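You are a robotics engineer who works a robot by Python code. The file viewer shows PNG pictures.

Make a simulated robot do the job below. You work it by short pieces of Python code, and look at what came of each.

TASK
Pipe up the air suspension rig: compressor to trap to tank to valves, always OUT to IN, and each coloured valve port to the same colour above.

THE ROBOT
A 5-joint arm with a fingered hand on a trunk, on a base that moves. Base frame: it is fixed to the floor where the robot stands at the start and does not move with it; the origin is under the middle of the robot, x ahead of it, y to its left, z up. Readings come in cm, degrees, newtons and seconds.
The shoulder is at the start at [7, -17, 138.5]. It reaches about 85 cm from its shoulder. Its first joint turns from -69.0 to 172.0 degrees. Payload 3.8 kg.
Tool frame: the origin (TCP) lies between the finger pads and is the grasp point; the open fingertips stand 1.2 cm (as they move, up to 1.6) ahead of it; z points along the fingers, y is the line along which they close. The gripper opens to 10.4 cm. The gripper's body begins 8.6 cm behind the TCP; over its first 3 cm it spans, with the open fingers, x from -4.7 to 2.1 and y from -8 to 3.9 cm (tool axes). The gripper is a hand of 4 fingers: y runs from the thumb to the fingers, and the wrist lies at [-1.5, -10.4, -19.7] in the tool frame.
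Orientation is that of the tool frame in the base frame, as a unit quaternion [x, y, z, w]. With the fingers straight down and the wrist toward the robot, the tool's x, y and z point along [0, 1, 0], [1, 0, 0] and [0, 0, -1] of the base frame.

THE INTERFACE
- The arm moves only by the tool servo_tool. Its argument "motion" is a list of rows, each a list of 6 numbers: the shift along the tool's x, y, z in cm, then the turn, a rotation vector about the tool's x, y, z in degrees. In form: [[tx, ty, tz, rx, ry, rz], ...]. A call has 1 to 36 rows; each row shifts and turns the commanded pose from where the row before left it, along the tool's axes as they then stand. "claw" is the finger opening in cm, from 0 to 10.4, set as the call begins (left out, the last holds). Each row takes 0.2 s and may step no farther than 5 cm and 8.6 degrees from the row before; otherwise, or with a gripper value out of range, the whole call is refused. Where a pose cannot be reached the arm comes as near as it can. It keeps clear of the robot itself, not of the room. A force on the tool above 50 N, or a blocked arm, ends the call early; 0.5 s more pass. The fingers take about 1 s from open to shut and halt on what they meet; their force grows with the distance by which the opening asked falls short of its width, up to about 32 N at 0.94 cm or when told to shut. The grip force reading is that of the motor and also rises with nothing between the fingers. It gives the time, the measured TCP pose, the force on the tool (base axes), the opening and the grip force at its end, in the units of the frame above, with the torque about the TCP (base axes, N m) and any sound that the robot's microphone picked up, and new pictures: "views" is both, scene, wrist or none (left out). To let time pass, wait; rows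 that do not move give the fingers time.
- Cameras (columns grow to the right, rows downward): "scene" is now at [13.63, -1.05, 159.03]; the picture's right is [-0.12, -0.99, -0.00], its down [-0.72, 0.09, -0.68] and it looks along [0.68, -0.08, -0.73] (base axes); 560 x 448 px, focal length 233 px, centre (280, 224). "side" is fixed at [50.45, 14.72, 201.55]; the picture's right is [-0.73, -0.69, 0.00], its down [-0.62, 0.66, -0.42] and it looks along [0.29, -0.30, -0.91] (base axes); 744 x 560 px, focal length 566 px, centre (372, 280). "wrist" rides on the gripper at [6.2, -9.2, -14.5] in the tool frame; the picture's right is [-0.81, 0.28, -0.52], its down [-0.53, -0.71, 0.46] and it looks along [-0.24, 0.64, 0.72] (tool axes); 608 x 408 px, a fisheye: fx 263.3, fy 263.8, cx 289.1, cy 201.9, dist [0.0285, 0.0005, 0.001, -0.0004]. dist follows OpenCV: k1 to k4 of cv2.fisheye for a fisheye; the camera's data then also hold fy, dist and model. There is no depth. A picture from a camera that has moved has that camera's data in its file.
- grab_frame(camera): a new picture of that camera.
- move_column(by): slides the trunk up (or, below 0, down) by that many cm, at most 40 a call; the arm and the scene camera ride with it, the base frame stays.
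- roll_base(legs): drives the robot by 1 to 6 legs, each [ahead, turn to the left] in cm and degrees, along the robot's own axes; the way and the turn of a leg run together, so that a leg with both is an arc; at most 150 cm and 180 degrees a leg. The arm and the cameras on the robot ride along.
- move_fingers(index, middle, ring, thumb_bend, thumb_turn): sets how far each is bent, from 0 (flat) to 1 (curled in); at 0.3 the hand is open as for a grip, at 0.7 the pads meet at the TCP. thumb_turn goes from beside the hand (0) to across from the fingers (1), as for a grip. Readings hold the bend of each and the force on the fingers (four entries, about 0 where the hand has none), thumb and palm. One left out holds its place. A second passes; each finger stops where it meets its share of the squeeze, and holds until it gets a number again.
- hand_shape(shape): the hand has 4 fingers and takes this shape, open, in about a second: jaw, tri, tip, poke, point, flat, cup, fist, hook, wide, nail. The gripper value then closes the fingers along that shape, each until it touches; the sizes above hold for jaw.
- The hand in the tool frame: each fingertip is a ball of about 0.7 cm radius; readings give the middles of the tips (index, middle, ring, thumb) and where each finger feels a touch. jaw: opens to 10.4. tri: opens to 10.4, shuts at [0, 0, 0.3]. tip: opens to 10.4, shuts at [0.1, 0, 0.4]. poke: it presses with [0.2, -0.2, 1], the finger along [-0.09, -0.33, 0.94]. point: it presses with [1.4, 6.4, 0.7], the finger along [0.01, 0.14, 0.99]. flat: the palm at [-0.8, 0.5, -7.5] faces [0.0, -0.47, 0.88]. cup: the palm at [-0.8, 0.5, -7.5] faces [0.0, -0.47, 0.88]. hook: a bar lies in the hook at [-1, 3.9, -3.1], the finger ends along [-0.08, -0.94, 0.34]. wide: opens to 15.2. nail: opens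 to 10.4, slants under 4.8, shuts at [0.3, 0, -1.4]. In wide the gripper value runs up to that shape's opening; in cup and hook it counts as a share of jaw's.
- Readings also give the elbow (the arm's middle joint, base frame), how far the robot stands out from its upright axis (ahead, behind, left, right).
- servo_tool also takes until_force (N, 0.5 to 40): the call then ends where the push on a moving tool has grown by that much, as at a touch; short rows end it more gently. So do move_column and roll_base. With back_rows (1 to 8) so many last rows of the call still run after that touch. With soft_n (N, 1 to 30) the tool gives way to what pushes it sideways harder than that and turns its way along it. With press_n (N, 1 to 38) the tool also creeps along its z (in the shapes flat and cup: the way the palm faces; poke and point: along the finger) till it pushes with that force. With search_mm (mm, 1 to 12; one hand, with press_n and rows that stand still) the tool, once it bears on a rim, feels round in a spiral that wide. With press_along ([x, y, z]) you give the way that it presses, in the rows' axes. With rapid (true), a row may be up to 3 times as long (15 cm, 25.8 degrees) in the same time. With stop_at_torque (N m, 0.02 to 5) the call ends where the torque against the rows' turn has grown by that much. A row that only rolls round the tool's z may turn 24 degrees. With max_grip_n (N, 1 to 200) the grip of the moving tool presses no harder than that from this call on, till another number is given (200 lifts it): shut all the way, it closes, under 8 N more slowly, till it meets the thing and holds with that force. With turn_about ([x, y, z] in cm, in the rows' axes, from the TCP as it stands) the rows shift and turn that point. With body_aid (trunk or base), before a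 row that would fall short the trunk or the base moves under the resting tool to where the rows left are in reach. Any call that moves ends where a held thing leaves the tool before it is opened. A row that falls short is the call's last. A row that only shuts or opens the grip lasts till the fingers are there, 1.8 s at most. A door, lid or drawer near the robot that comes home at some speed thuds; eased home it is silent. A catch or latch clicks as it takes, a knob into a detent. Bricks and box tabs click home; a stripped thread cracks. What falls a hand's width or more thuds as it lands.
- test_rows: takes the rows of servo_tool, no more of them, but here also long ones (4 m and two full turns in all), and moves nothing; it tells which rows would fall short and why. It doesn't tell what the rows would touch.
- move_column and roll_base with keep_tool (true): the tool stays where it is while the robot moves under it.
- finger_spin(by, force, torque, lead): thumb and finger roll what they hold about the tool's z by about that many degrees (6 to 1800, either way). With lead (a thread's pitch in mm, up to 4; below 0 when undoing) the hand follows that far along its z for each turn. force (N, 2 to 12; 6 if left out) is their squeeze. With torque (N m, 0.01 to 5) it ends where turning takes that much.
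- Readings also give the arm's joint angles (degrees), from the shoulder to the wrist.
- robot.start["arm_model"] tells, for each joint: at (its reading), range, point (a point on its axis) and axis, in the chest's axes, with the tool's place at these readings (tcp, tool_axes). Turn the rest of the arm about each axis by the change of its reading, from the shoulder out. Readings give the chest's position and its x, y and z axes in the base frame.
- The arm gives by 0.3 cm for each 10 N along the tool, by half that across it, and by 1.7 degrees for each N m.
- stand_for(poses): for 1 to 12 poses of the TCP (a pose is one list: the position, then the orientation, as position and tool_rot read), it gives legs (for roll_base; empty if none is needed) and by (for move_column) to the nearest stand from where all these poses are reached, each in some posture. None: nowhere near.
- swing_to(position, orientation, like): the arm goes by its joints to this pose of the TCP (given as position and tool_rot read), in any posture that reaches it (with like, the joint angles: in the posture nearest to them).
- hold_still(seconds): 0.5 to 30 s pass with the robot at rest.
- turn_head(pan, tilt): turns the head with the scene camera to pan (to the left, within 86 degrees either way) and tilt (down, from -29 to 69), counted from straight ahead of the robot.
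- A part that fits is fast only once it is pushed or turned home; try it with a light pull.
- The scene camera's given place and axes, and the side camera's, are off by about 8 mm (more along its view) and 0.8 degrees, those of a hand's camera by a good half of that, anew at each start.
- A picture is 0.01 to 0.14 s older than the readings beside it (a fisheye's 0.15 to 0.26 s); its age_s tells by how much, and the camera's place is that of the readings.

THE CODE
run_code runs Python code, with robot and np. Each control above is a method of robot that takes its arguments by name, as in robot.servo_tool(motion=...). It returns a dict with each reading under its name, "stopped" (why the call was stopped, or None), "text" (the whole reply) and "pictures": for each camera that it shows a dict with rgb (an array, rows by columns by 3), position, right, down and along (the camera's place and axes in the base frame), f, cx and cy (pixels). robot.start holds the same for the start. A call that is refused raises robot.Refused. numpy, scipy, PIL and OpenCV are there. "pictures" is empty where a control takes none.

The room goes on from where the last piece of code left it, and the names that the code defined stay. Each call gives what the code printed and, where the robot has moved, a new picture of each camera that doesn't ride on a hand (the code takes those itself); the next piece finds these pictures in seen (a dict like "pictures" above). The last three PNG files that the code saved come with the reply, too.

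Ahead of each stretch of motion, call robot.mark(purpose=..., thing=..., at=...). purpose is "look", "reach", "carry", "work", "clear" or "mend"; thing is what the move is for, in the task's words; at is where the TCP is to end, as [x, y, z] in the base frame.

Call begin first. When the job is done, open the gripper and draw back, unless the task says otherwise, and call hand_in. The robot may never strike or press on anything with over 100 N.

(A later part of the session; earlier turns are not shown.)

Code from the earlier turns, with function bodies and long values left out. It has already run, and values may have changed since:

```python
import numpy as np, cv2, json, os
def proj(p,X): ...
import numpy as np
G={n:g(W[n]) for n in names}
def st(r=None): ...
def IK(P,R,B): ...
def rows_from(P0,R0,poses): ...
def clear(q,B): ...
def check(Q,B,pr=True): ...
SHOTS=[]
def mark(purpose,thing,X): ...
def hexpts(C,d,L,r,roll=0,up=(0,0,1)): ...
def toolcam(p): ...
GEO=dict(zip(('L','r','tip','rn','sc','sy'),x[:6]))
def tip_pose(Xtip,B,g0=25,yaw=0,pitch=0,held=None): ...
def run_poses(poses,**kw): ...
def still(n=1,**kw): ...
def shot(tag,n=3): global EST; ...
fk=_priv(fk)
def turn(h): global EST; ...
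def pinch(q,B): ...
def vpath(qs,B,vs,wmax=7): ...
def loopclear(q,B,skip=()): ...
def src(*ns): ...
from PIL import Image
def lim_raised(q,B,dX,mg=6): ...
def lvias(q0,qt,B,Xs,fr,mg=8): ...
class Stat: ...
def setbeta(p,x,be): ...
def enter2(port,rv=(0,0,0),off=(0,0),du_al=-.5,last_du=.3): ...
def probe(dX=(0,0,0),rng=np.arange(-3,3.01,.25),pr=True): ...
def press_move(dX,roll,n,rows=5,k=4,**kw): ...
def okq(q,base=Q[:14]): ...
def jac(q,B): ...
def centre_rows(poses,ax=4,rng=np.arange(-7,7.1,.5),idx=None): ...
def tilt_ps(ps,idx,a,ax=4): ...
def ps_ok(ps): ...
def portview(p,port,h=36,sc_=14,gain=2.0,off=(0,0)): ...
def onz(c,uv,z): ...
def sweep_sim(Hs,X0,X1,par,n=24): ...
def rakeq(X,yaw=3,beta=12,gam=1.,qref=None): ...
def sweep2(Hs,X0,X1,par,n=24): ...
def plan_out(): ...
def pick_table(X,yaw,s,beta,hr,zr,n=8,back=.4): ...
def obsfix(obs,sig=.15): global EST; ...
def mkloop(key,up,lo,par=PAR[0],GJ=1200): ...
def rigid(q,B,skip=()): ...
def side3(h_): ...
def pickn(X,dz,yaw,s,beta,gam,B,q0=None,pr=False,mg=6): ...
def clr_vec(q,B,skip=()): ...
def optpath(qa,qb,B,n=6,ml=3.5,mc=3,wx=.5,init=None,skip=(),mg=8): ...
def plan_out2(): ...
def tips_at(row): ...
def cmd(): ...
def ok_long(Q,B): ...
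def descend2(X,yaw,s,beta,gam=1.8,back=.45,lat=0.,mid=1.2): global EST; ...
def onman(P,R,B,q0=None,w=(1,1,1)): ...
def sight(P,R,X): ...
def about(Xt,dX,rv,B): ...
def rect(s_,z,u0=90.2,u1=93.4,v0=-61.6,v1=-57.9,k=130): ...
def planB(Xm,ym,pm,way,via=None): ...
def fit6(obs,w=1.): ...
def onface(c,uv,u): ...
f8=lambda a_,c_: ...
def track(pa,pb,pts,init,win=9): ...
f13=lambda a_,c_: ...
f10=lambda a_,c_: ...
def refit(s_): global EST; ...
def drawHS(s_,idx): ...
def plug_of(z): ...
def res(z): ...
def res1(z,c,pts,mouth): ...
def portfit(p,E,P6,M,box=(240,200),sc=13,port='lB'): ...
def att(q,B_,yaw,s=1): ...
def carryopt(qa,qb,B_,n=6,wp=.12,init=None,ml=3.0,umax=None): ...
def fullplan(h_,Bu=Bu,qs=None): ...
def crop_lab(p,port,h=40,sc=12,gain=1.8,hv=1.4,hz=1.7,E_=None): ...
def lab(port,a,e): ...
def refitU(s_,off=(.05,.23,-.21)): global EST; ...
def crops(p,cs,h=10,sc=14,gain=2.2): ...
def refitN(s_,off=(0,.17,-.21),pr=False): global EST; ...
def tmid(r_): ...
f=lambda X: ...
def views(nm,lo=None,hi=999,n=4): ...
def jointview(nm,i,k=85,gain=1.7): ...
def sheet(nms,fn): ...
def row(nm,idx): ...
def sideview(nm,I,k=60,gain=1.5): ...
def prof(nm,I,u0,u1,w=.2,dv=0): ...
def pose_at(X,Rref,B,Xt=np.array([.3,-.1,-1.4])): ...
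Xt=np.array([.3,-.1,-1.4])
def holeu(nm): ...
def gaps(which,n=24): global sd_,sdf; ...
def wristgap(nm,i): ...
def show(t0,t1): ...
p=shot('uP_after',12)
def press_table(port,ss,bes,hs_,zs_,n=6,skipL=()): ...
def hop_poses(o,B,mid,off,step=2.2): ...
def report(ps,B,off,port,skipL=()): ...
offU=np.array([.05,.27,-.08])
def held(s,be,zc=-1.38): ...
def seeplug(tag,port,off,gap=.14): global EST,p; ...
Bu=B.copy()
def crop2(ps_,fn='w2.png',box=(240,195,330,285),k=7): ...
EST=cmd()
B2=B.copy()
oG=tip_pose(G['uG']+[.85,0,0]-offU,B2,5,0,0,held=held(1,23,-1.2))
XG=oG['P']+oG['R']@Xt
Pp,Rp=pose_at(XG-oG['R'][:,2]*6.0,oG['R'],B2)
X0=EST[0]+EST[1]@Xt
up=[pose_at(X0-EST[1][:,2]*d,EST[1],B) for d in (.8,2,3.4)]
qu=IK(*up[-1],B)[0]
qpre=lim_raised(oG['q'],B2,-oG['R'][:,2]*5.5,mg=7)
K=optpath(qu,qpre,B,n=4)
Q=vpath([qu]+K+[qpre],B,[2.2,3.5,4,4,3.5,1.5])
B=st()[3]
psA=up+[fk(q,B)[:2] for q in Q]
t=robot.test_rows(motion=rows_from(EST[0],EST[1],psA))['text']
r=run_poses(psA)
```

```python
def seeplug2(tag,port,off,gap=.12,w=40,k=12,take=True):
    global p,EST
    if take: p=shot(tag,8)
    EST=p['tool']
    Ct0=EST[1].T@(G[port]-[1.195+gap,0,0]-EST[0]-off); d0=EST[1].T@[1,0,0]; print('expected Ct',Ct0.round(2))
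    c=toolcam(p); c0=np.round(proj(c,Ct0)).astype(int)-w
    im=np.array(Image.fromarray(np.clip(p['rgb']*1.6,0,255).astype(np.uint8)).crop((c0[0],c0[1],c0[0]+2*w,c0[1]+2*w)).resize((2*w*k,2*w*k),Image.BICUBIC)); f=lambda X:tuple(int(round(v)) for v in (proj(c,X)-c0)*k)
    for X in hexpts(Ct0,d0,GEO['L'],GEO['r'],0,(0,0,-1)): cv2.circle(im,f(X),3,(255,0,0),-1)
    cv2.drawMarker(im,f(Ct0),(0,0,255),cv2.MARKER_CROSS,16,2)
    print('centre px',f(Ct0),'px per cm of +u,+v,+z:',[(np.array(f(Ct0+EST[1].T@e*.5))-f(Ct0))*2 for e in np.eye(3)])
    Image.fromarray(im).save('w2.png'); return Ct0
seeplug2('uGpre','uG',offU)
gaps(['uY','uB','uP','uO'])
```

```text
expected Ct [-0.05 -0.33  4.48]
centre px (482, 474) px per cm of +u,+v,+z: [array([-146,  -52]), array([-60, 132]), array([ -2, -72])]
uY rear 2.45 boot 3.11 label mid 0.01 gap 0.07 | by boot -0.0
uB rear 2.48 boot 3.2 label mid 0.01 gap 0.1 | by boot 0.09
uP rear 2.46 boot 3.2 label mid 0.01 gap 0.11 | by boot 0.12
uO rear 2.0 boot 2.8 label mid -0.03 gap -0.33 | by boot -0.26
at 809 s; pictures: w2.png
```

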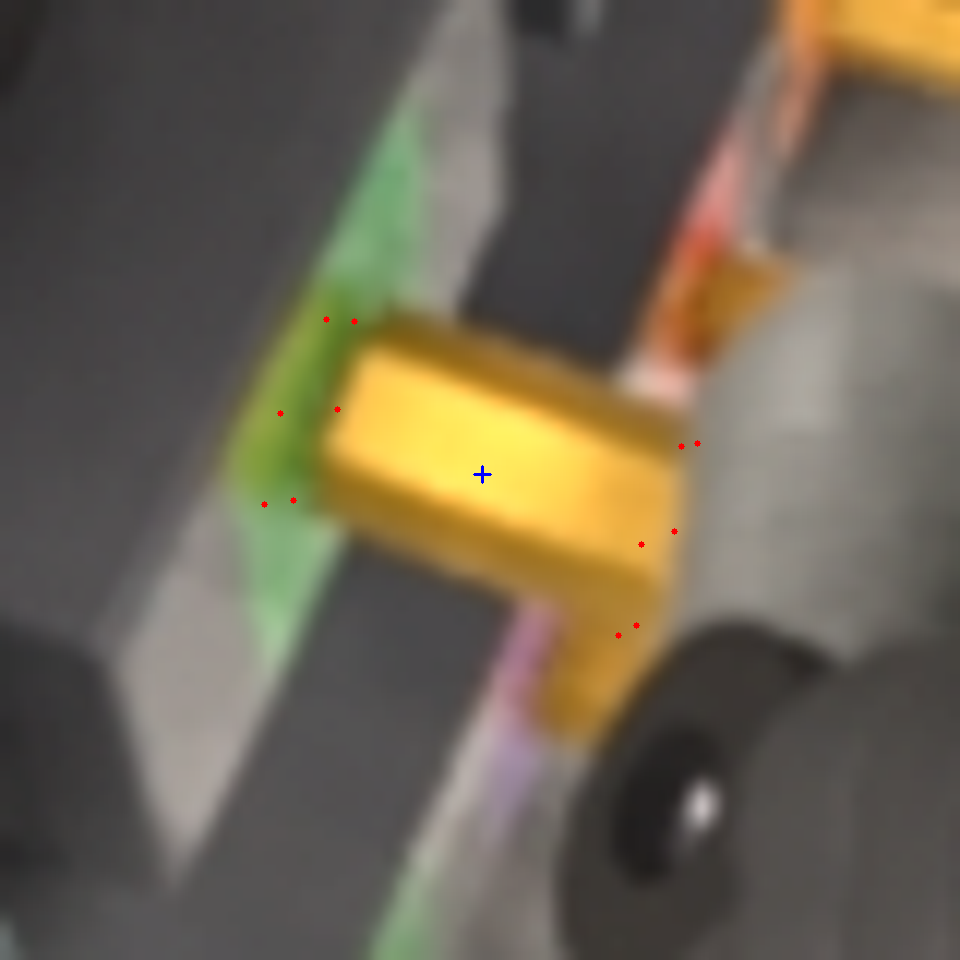

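```python
offU=np.array([.18,.32,-.08]); B=st()[3]; EST=cmd()
oG=tip_pose(G['uG']+[.85,0,0]-offU,B,5,0,0,held=held(1,24,-1.2))
ps=hop_poses(oG,B,[],offU,step=1.8)
ok=report(ps,B,offU,'uG')
if ok:
    mark('reach','upper green plug',oG['P']); r=run_poses(ps+ps[-1:]); seeplug2('uG1','uG',offU)
```

```text
cmd-EST [ 0.05 -0.01  0.05] [-0.1  -0.07 -0.05]
[ 88.7 -42.4 104.7] [  17.   45.  103. -108.  110.] (3.06, 2, 13) (3.55, 'uG') (3.7, 'G')
[ 89.  -42.4 103.6] [  18.   44.  100. -108.  109.] (2.63, 2, 11) (2.53, 'uG') (2.6, 'G')
[ 89.3 -42.4 102.5] [  20.   43.   97. -108.  109.] (2.01, 2, 11) (1.59, 'uG') (1.7, 'G')
[ 89.7 -42.4 101.7] [  20.   42.   96. -106.  109.] (1.59, 2, 11) (0.89, 'uG') (1.0, 'G')
[ 90.  -42.4 101. ] [  20.   42.   94. -105.  109.] (1.31, 2, 11) (0.53, 'uG') (0.7, 'G')
[ 90.2 -42.3 100.6] [  20.   41.   94. -104.  109.] (1.1, 2, 11) (0.29, 'uG') (0.4, 'G')
[ 90.4 -42.3 100.3] [  20.   41.   93. -103.  109.] (0.96, 2, 11) (-0.0, 'uG') (0.1, 'G')
reach ok
t=810.6 stop=None P=[ 90.74 -42.45  98.83] q=[  19.4   41.9   93.3 -102.9  109.5] B=[ 24.07 -12.02  22.04 130.96] F=[0.2 0.1 0.6] w=2.31 gf=0.1 {"joints allow a turn about the tool's z of": [10.0, -10.0]}
   err [ 0.07 -0.07 -0.04] [ 0.14 -0.12  0.13]
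expected Ct [ 0.55 -0.16 -1.1 ]
centre px (481, 484) px per cm of +u,+v,+z: [array([-192,  -66]), array([-58, 170]), array([ 30, -98])]
at 811 s; pictures: scene, side, w2.png
```

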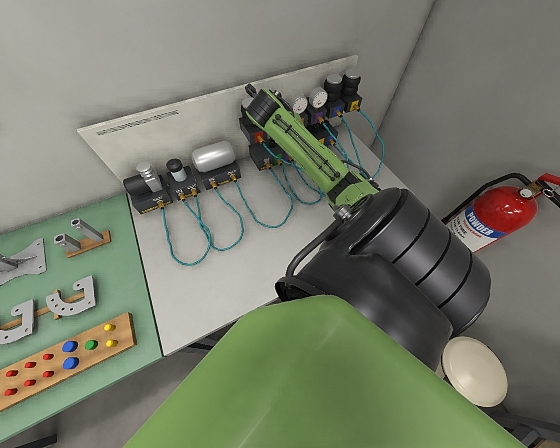

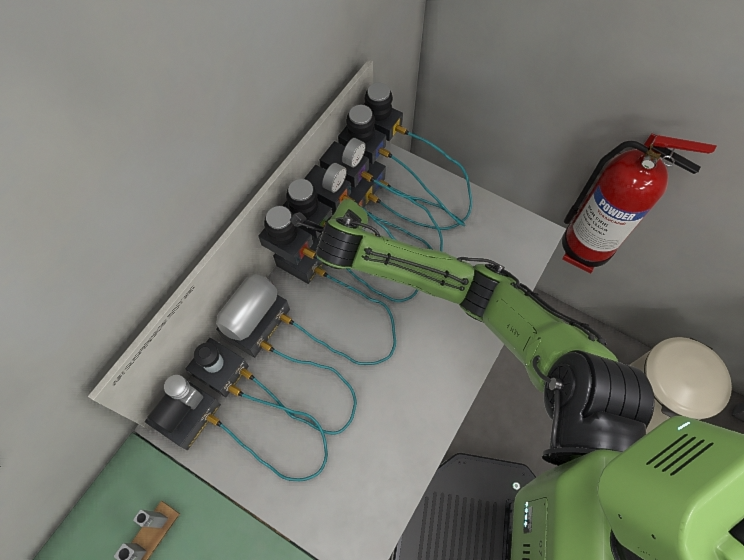

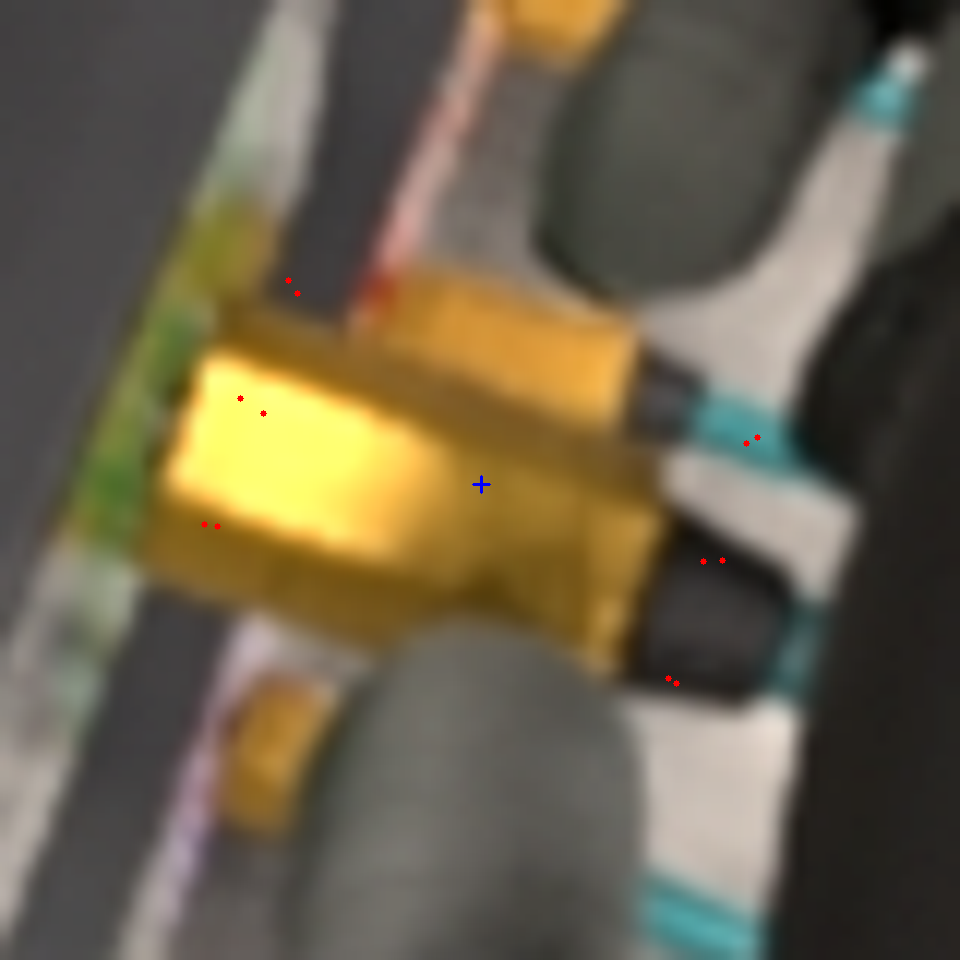

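```python
def regrip(dX,thing,port):
    global EST,B,Bu,r
    EST=cmd(); B=st()[3]; Bu=B.copy()
    mark('work',thing,G[port]+[-1.3,0,-1.2])
    pa=about(Xt,dX,[0,0,0],B)[:2]
    t=robot.test_rows(motion=rows_from(EST[0],EST[1],[pa]))['text']; assert t.startswith('every'),t
    r=run_poses([pa]*6,claw=0,max_grip_n=200); print(r['finger forces'])
def pushhome(dX,tag):
    global EST,B,r,pp_
    EST=cmd(); B=Bu.copy(); Ein=(EST[0].copy(),EST[1].copy()); shot(tag+'pre',8); EST=Ein
    pp_=[about(Xt,np.array(dX)*f,[0,0,0],B)[:2] for f in (.25,.5,.7,.85,1)]; pp_+=pp_[-1:]*2
    t=robot.test_rows(motion=rows_from(EST[0],EST[1],pp_))['text']; assert t.startswith('every'),t
    r=run_poses(pp_); shot(tag+'push',8); crop2(SHOTS[-2:])
def easeoff(dX,tag):
    global EST,B,r
    EST=pp_[-1]; B=Bu.copy()
    pe=[about(Xt,np.array(dX)*f,[0,0,0],B)[:2] for f in (.35,.7,1)]; pe+=pe[-1:]*2
    t=robot.test_rows(motion=rows_from(EST[0],EST[1],pe))['text']; assert t.startswith('every'),t
    r=run_poses(pe); shot(tag+'ease',8); crop2(SHOTS[-3:],k=6)
regrip([.2,.25,-.08],'upper green plug','uG')
shot('uGg',8); crop2(SHOTS[-2:])
```

```text
cmd-EST [-0.07  0.1   0.03] [-0.14  0.13 -0.13]
t=812.3 stop=None P=[ 90.83 -42.15  98.71] q=[  20.    41.4   92.6 -102.9  109.3] B=[ 24.04 -12.03  22.04 130.96] F=[-0.6  0.4  0.6] w=0.66 gf=31.4 {'mean force': [-0.68, -0.68, -0.17], 'touch': [[0.42, 0.6, -0.85], None, None, [0.34, -0.7, -1.02]], "joints allow a turn about the tool's z of": [10.0, -10.0]}
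   err [-0.04 -0.06 -0.07] [ 0.06  0.06 -0.03]
[26.9, 0.0, 0.0, 0.1, 26.1, 0.0]
at 812 s; pictures: scene, side, w2.png
```

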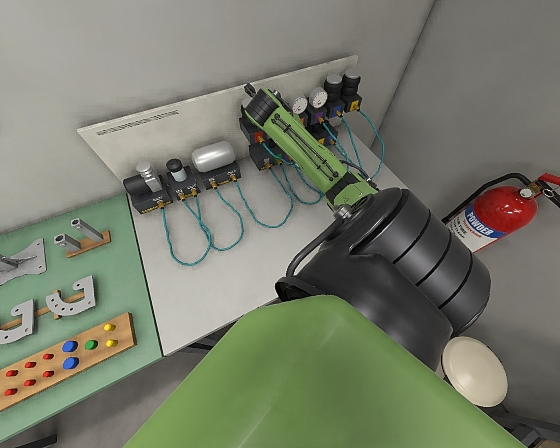

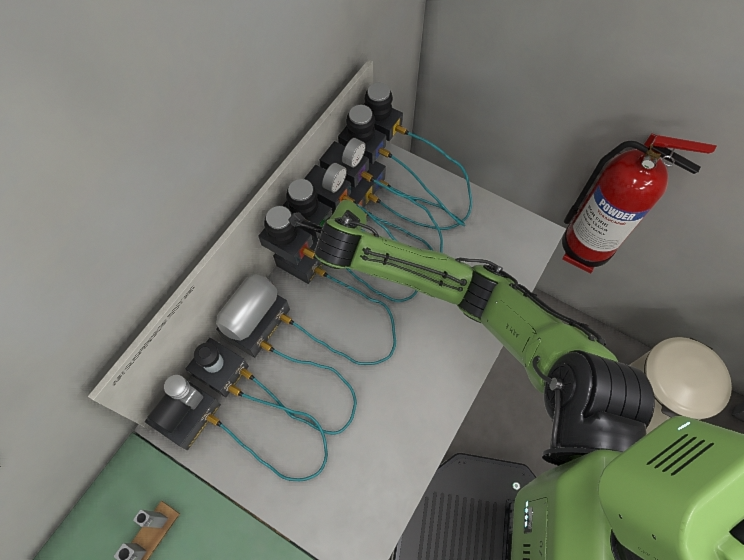

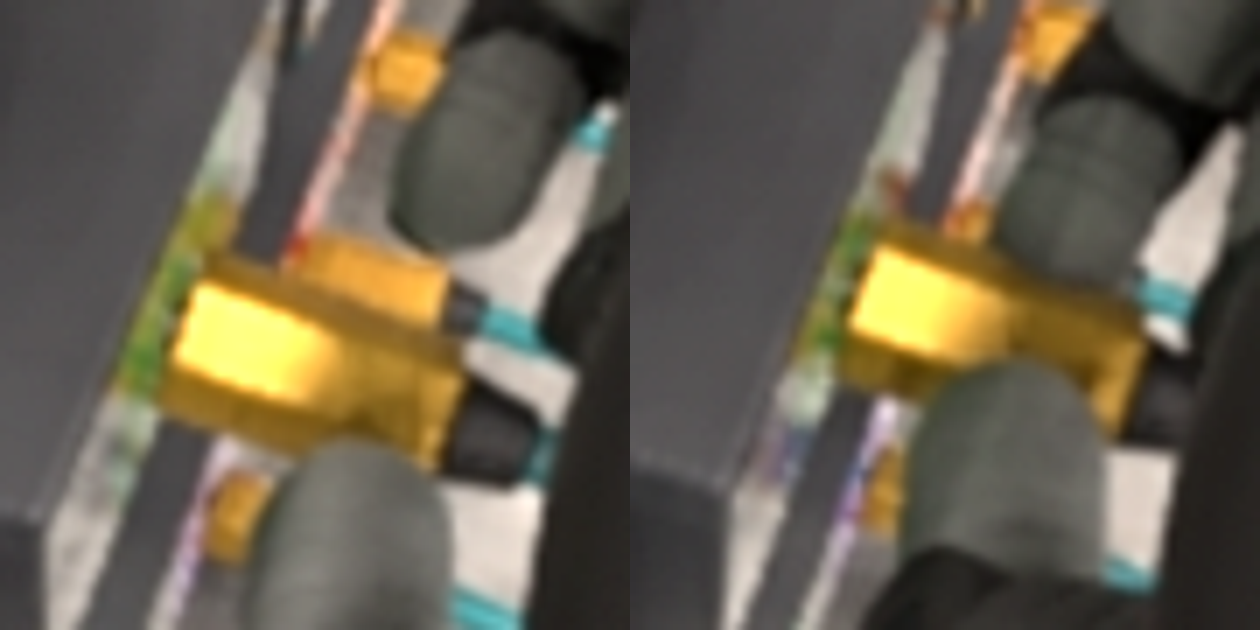

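```python
pushhome([.85,.12,.08],'uG')
```

```text
cmd-EST [0.01 0.02 0.04] [-0.02 -0.06  0.  ]
t=814.0 stop=None P=[ 91.25 -42.02  98.66] q=[  21.5   40.7   90.8 -102.6  108.9] B=[ 23.7  -12.13  22.   131.04] F=[-15.9  -6.4  -0.2] w=0.57 gf=31.9 {'mean force': [-14.07, -8.06, -0.07], 'touch': [[0.42, 0.68, -1.1], None, None, [0.07, -0.6, -1.21]], "joints allow a turn about the tool's z of": [10.0, -10.0]}
   err [-0.46 -0.07 -0.17] [ 0.31  0.34 -0.54]
at 814 s; pictures: scene, side, w2.png
```

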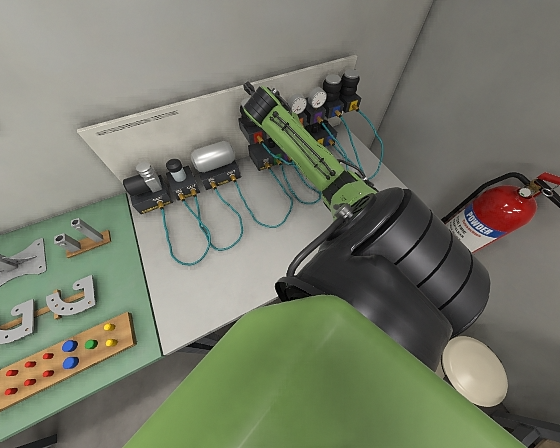

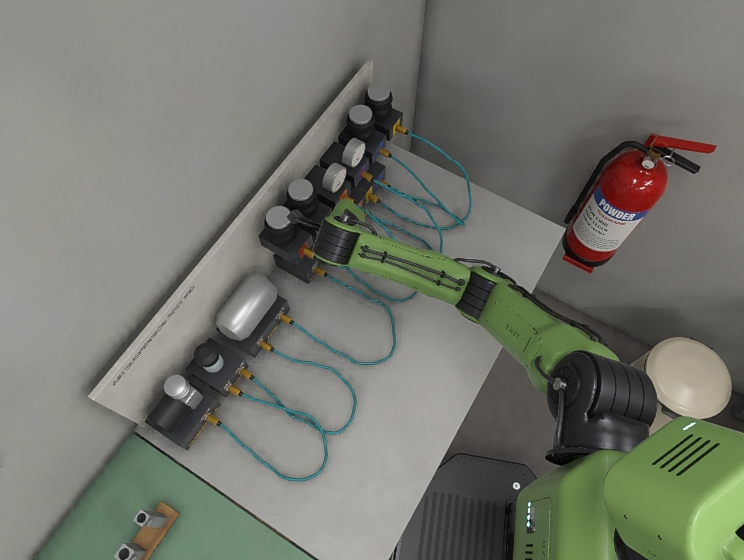

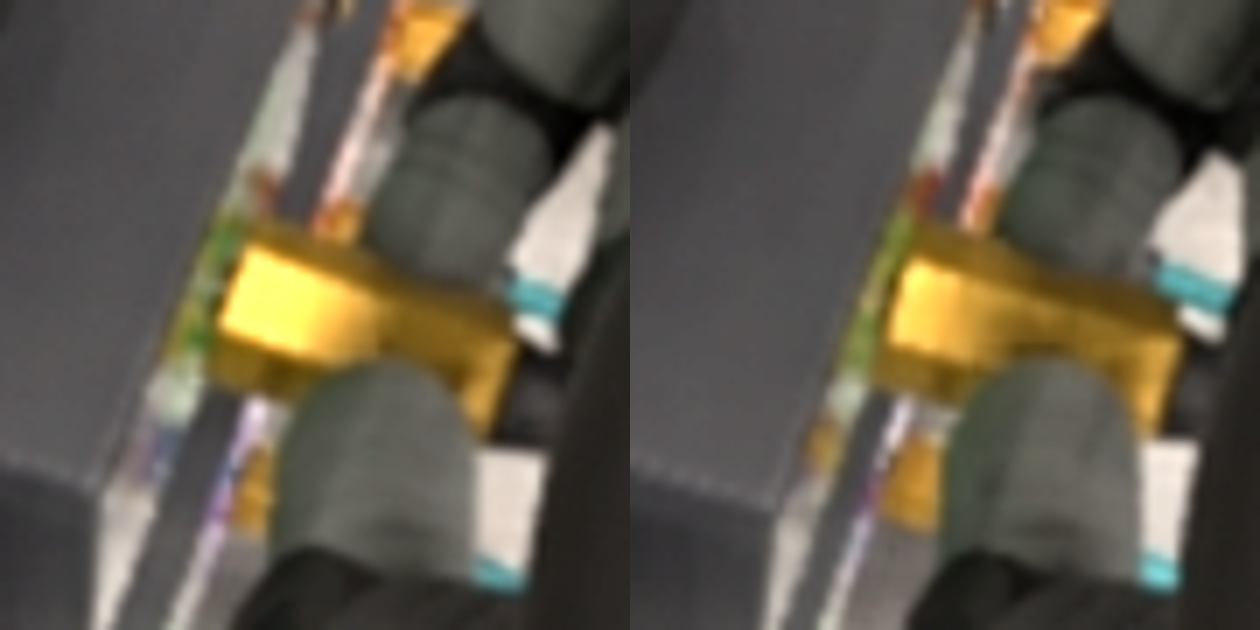

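```python
EST=pp_[-1]; B=Bu.copy()
pp_=[about(Xt,np.array([.08,-.2,0])*f,[0,0,0],B)[:2] for f in (.5,1)]; pp_+=pp_[-1:]*2
t=robot.test_rows(motion=rows_from(EST[0],EST[1],pp_))['text']; assert t.startswith('every'),t
r=run_poses(pp_); shot('uGpush2',8); crop2(SHOTS[-3:],k=6)
```

```text
t=815.0 stop=None P=[ 91.28 -42.05  98.65] q=[  21.1   40.9   90.8 -102.1  109.2] B=[ 23.78 -12.2   22.07 130.87] F=[-16.5  -0.1  -0.4] w=0.58 gf=32.3 {'mean force': [-17.25, -4.57, -0.38], 'touch': [[0.46, 0.66, -1.11], None, None, [-0.02, -0.53, -1.16]], "joints allow a turn about the tool's z of": [20.0, -10.0]}
   err [-0.51  0.09 -0.18] [ 0.04  0.02 -0.39]
at 815 s; pictures: scene, side, w2.png
```

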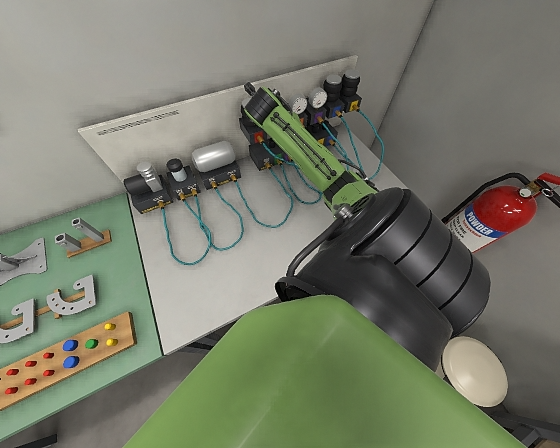

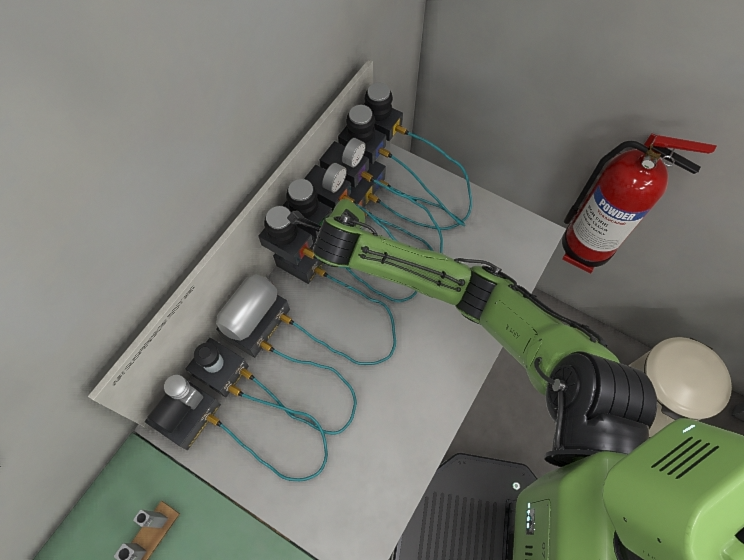

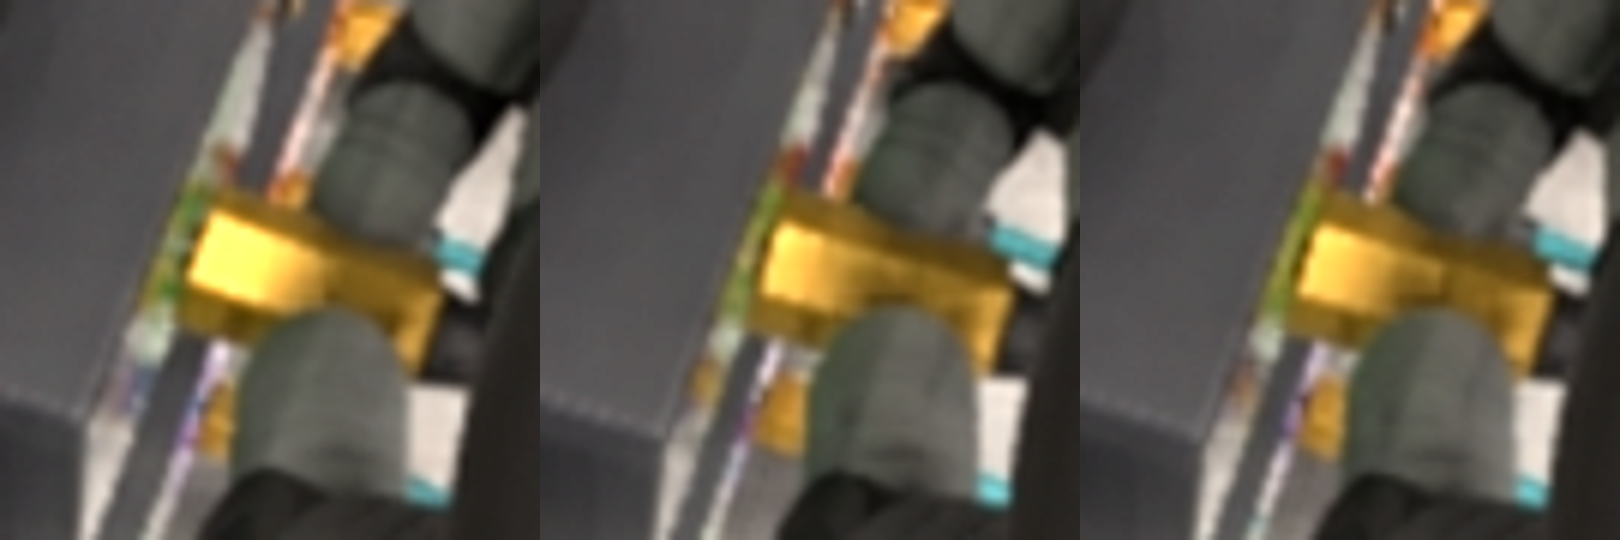

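```python
easeoff([-.72,-.02,-.05],'uG')
B=Bu.copy(); EST=cmd()
offU=np.array([0.,.15,-.05])
oR=tip_pose(G['uR']+[.85,0,0]-offU,B,10,0,0,held=held(1,27,-1.2)); print(oR['q'].round(0),oR['gam'])
X0=EST[0]+EST[1]@Xt; X1=oR['P']+oR['R']@Xt
ps=hop_poses(oR,B,[X0-EST[1][:,2]*1.5,X0-EST[1][:,2]*3+[0,.6,0],(X0+X1)/2+[-1.1,0,3.2]],offU)
report(ps,B,offU,'uR')
```

```text
t=816.1 stop=None P=[ 91.07 -42.09  98.66] q=[  20.5   41.3   92.  -102.7  109. ] B=[ 24.   -11.88  22.07 130.93] F=[-2.1  0.6  1.5] w=0.55 gf=31.9 {'mean force': [-2.93, -0.36, 0.47], 'touch': [[0.41, 0.68, -1.18], None, None, [0.1, -0.6, -1.21]], "joints allow a turn about the tool's z of": [10.0, -10.0]}
   err [-0.01  0.09 -0.12] [ 0.02  0.32 -0.04]
   cmd-EST [-0.   -0.01 -0.01] [-0.06 -0.14  0.01]
[  22.   34.   97. -106.  114.] 11.110894552323565
[ 90.5 -42.2 100.9] [  20.   42.   94. -104.  109.] (1.05, 2, 11) (-0.12, 'uG') (0.9, 'G')
[ 89.7 -41.9 102.6] [  20.   43.   98. -107.  109.] (1.91, 2, 11) (1.27, 'uG') (1.8, 'G')
[ 89.6 -40.6 103.2] [  21.   41.   99. -109.  110.] (2.16, 2, 11) (1.8, 'uG') (2.1, 'G')
[ 89.5 -38.6 103.4] [  22.   39.  100. -111.  111.] (2.19, 2, 11) (2.03, 'uG') (2.2, 'G')
[ 89.4 -36.5 103.2] [  22.   37.  101. -111.  112.] (2.21, 2, 11) (2.11, 'uR') (2.5, 'R')
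[ 89.3 -35.2 102.5] [  22.   36.  102. -111.  113.] (2.23, 2, 11) (1.37, 'uR') (1.9, 'R')
[ 89.8 -35.1 101.6] [  22.   35.  100. -109.  114.] (1.74, 2, 11) (0.47, 'uR') (1.3, 'R')
[ 90.1 -35.  101. ] [  22.   35.   99. -108.  114.] (1.41, 2, 11) (-0.06, 'uR') (0.8, 'R')
[ 90.3 -34.9 100.5] [  22.   34.   98. -107.  114.] (1.18, 2, 11) (-0.31, 'uR') (0.4, 'R')
[ 90.5 -34.8 100.2] [  22.   34.   97. -106.  114.] (1.02, 2, 11) (-0.4, 'uR') (0.1, 'R')
reach ok
at 816 s; pictures: scene, side, w2.png
```

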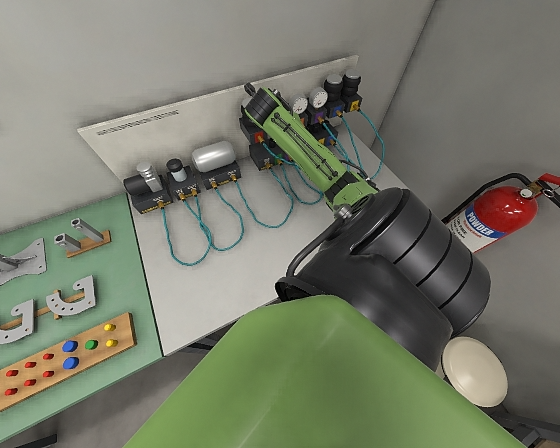

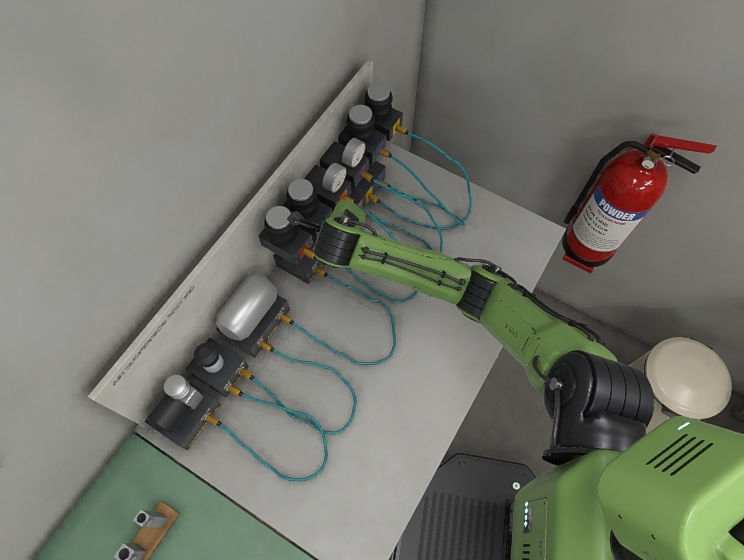

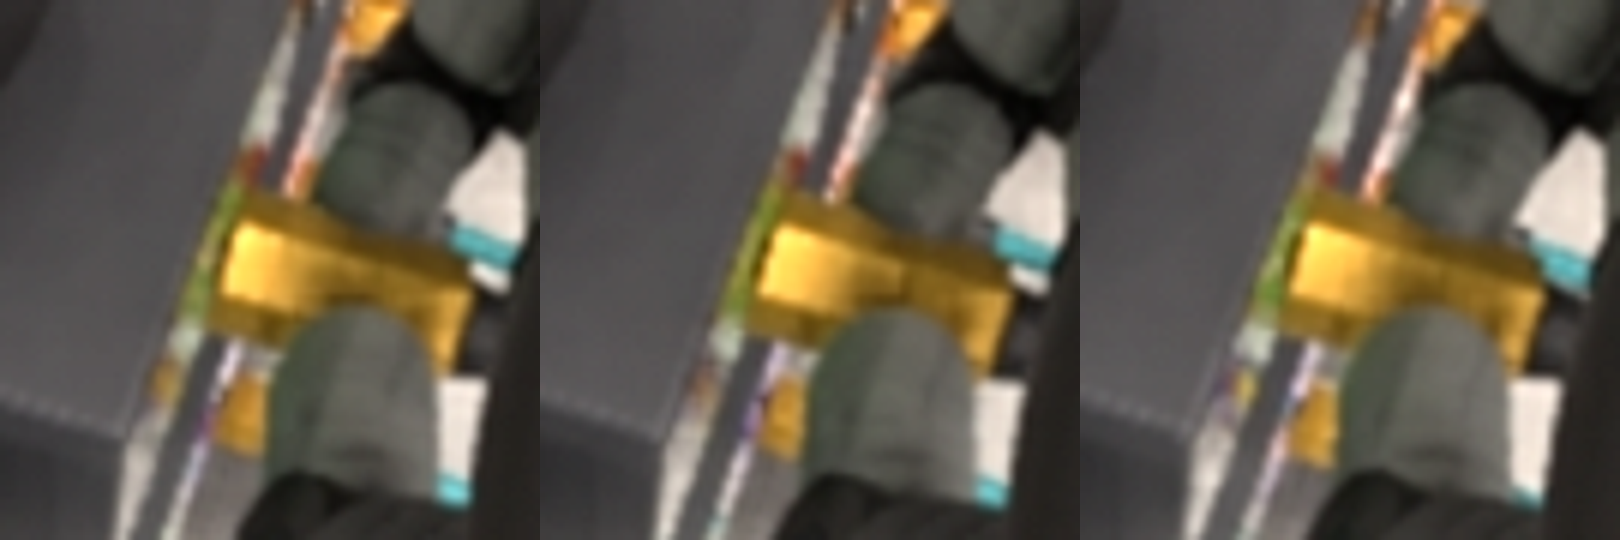

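```python
mark('clear','upper green plug',EST[0]-EST[1][:,2]*3)
still(1,claw=2.3)
mark('reach','upper red plug',oR['P'])
r=run_poses(ps+ps[-1:]); seeplug2('uR1','uR',offU,gap=.1)
```

```text
t=817.5 stop=None P=[ 91.1  -42.23  98.82] q=[  20.4   41.3   92.1 -102.7  109.1] B=[ 23.99 -11.89  22.04 130.93] F=[-0.3  0.6 -0.4] w=2.29 gf=0.0 {'mean force': [-0.91, -0.15, -0.71], "joints allow a turn about the tool's z of": [10.0, -10.0]}
t=820.0 stop=None P=[ 90.87 -34.5   98.82] q=[  22.4   34.2   97.3 -106.3  114. ] B=[ 23.99 -11.88  22.04 130.93] F=[ 0.8 -1.4 -0.2] w=2.28 gf=0.0 {"joints allow a turn about the tool's z of": [0.0, -30.0]}
   err [ 0.    0.15 -0.03] [0.06 0.04 0.01]
expected Ct [ 0.63  0.06 -1.07]
centre px (477, 478) px per cm of +u,+v,+z: [array([-192,  -60]), array([-60, 180]), array([ 10, -74])]
at 820 s; pictures: scene, side, w2.png
```

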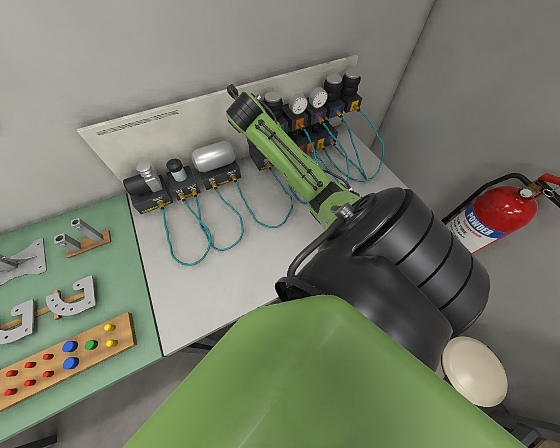

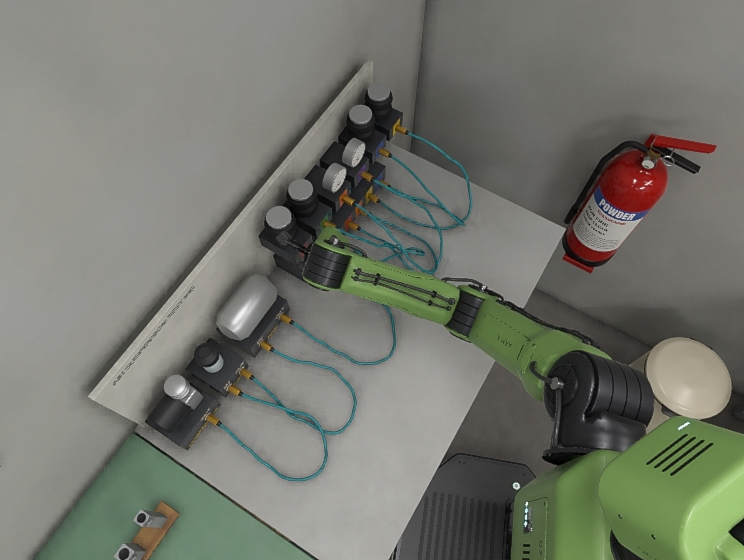

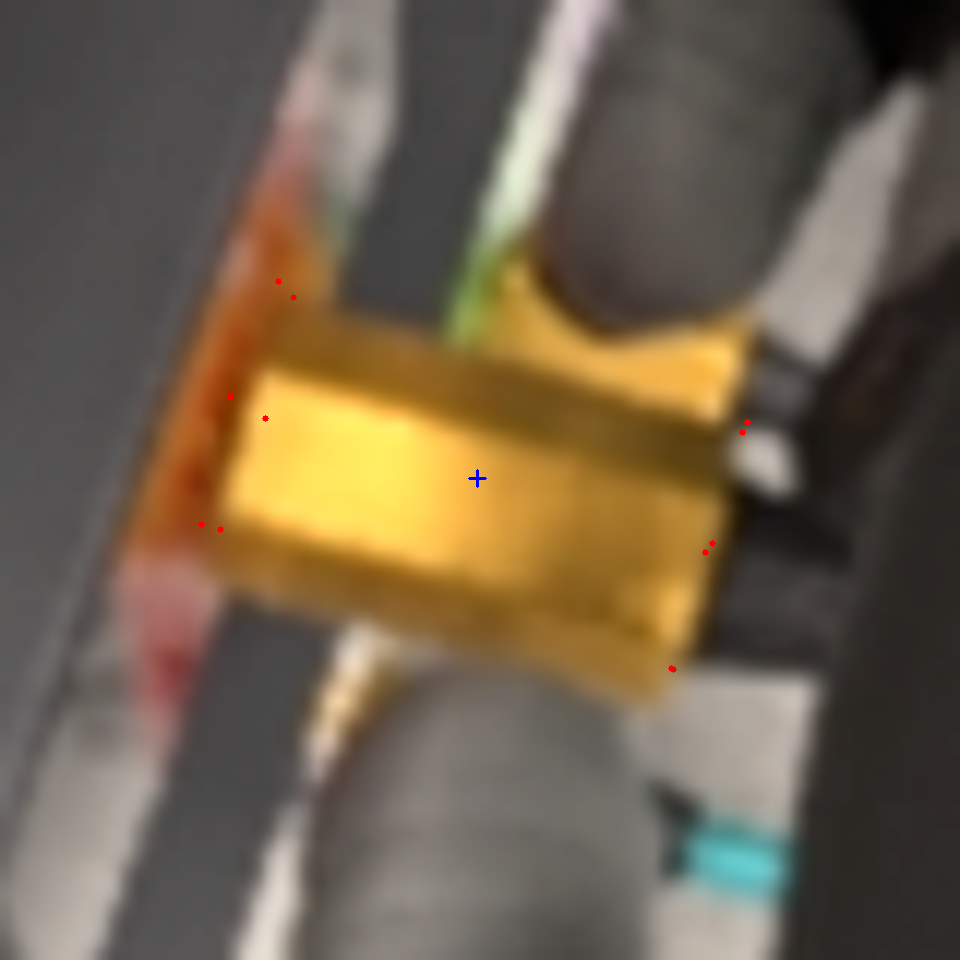

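```python
regrip([.03,.06,-.05],'upper red plug','uR')
```

```text
cmd-EST [-0.03 -0.16  0.02] [-0.05 -0.04  0.01]
t=821.7 stop=None P=[ 90.93 -34.69  98.82] q=[  22.5   34.2   97.2 -106.3  114. ] B=[ 24.   -12.17  22.02 130.96] F=[-0.9 -2.9 -0.1] w=0.6 gf=31.8 {'mean force': [-0.19, -1.83, -0.04], 'touch': [[0.42, 0.58, -0.78], None, None, [0.02, -0.65, -1.08]], "joints allow a turn about the tool's z of": [0.0, 0.0]}
   err [ 0.05 -0.09  0.03] [ 0.15  0.05 -0.12]
[28.2, 0.0, 0.1, 0.0, 25.7, 0.0]
at 822 s; pictures: scene, side
```

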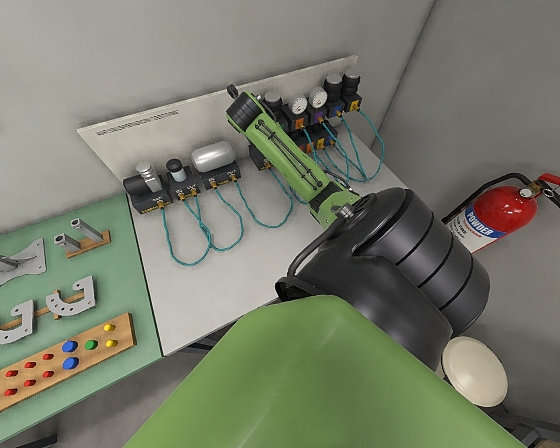

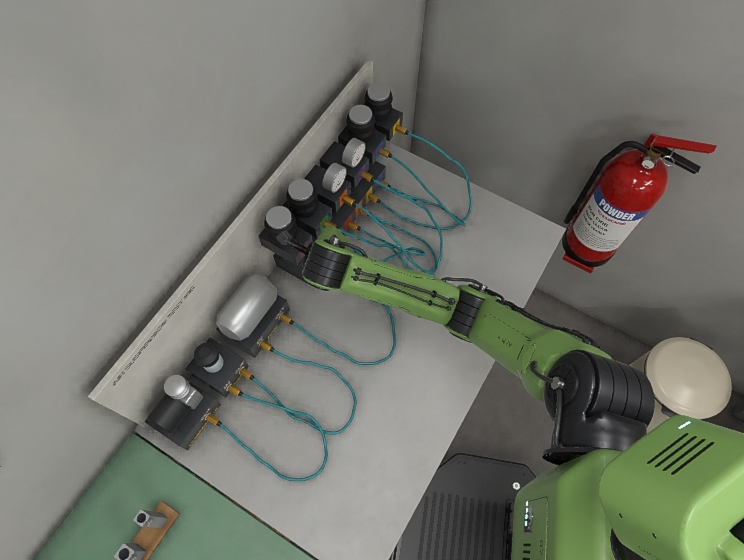

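```python
pushhome([.85,-.16,.08],'uR')
```

```text
cmd-EST [-0.07  0.05  0.02] [-0.05 -0.01  0.04]
t=823.2 stop=None P=[ 91.05 -34.68  98.91] q=[  23.4   33.9   95.5 -105.9  113.3] B=[ 23.75 -12.02  22.02 130.94] F=[-15.6   0.1   0. ] w=0.59 gf=32.1 {'mean force': [-16.08, -2.63, 0.25], 'touch': [[0.44, 0.6, -0.85], None, None, [0.0, -0.54, -1.03]], "joints allow a turn about the tool's z of": [0.0, 0.0]}
   err [-0.62  0.05  0.01] [ 0.18  0.49 -0.14]
at 823 s; pictures: scene, side, w2.png
```

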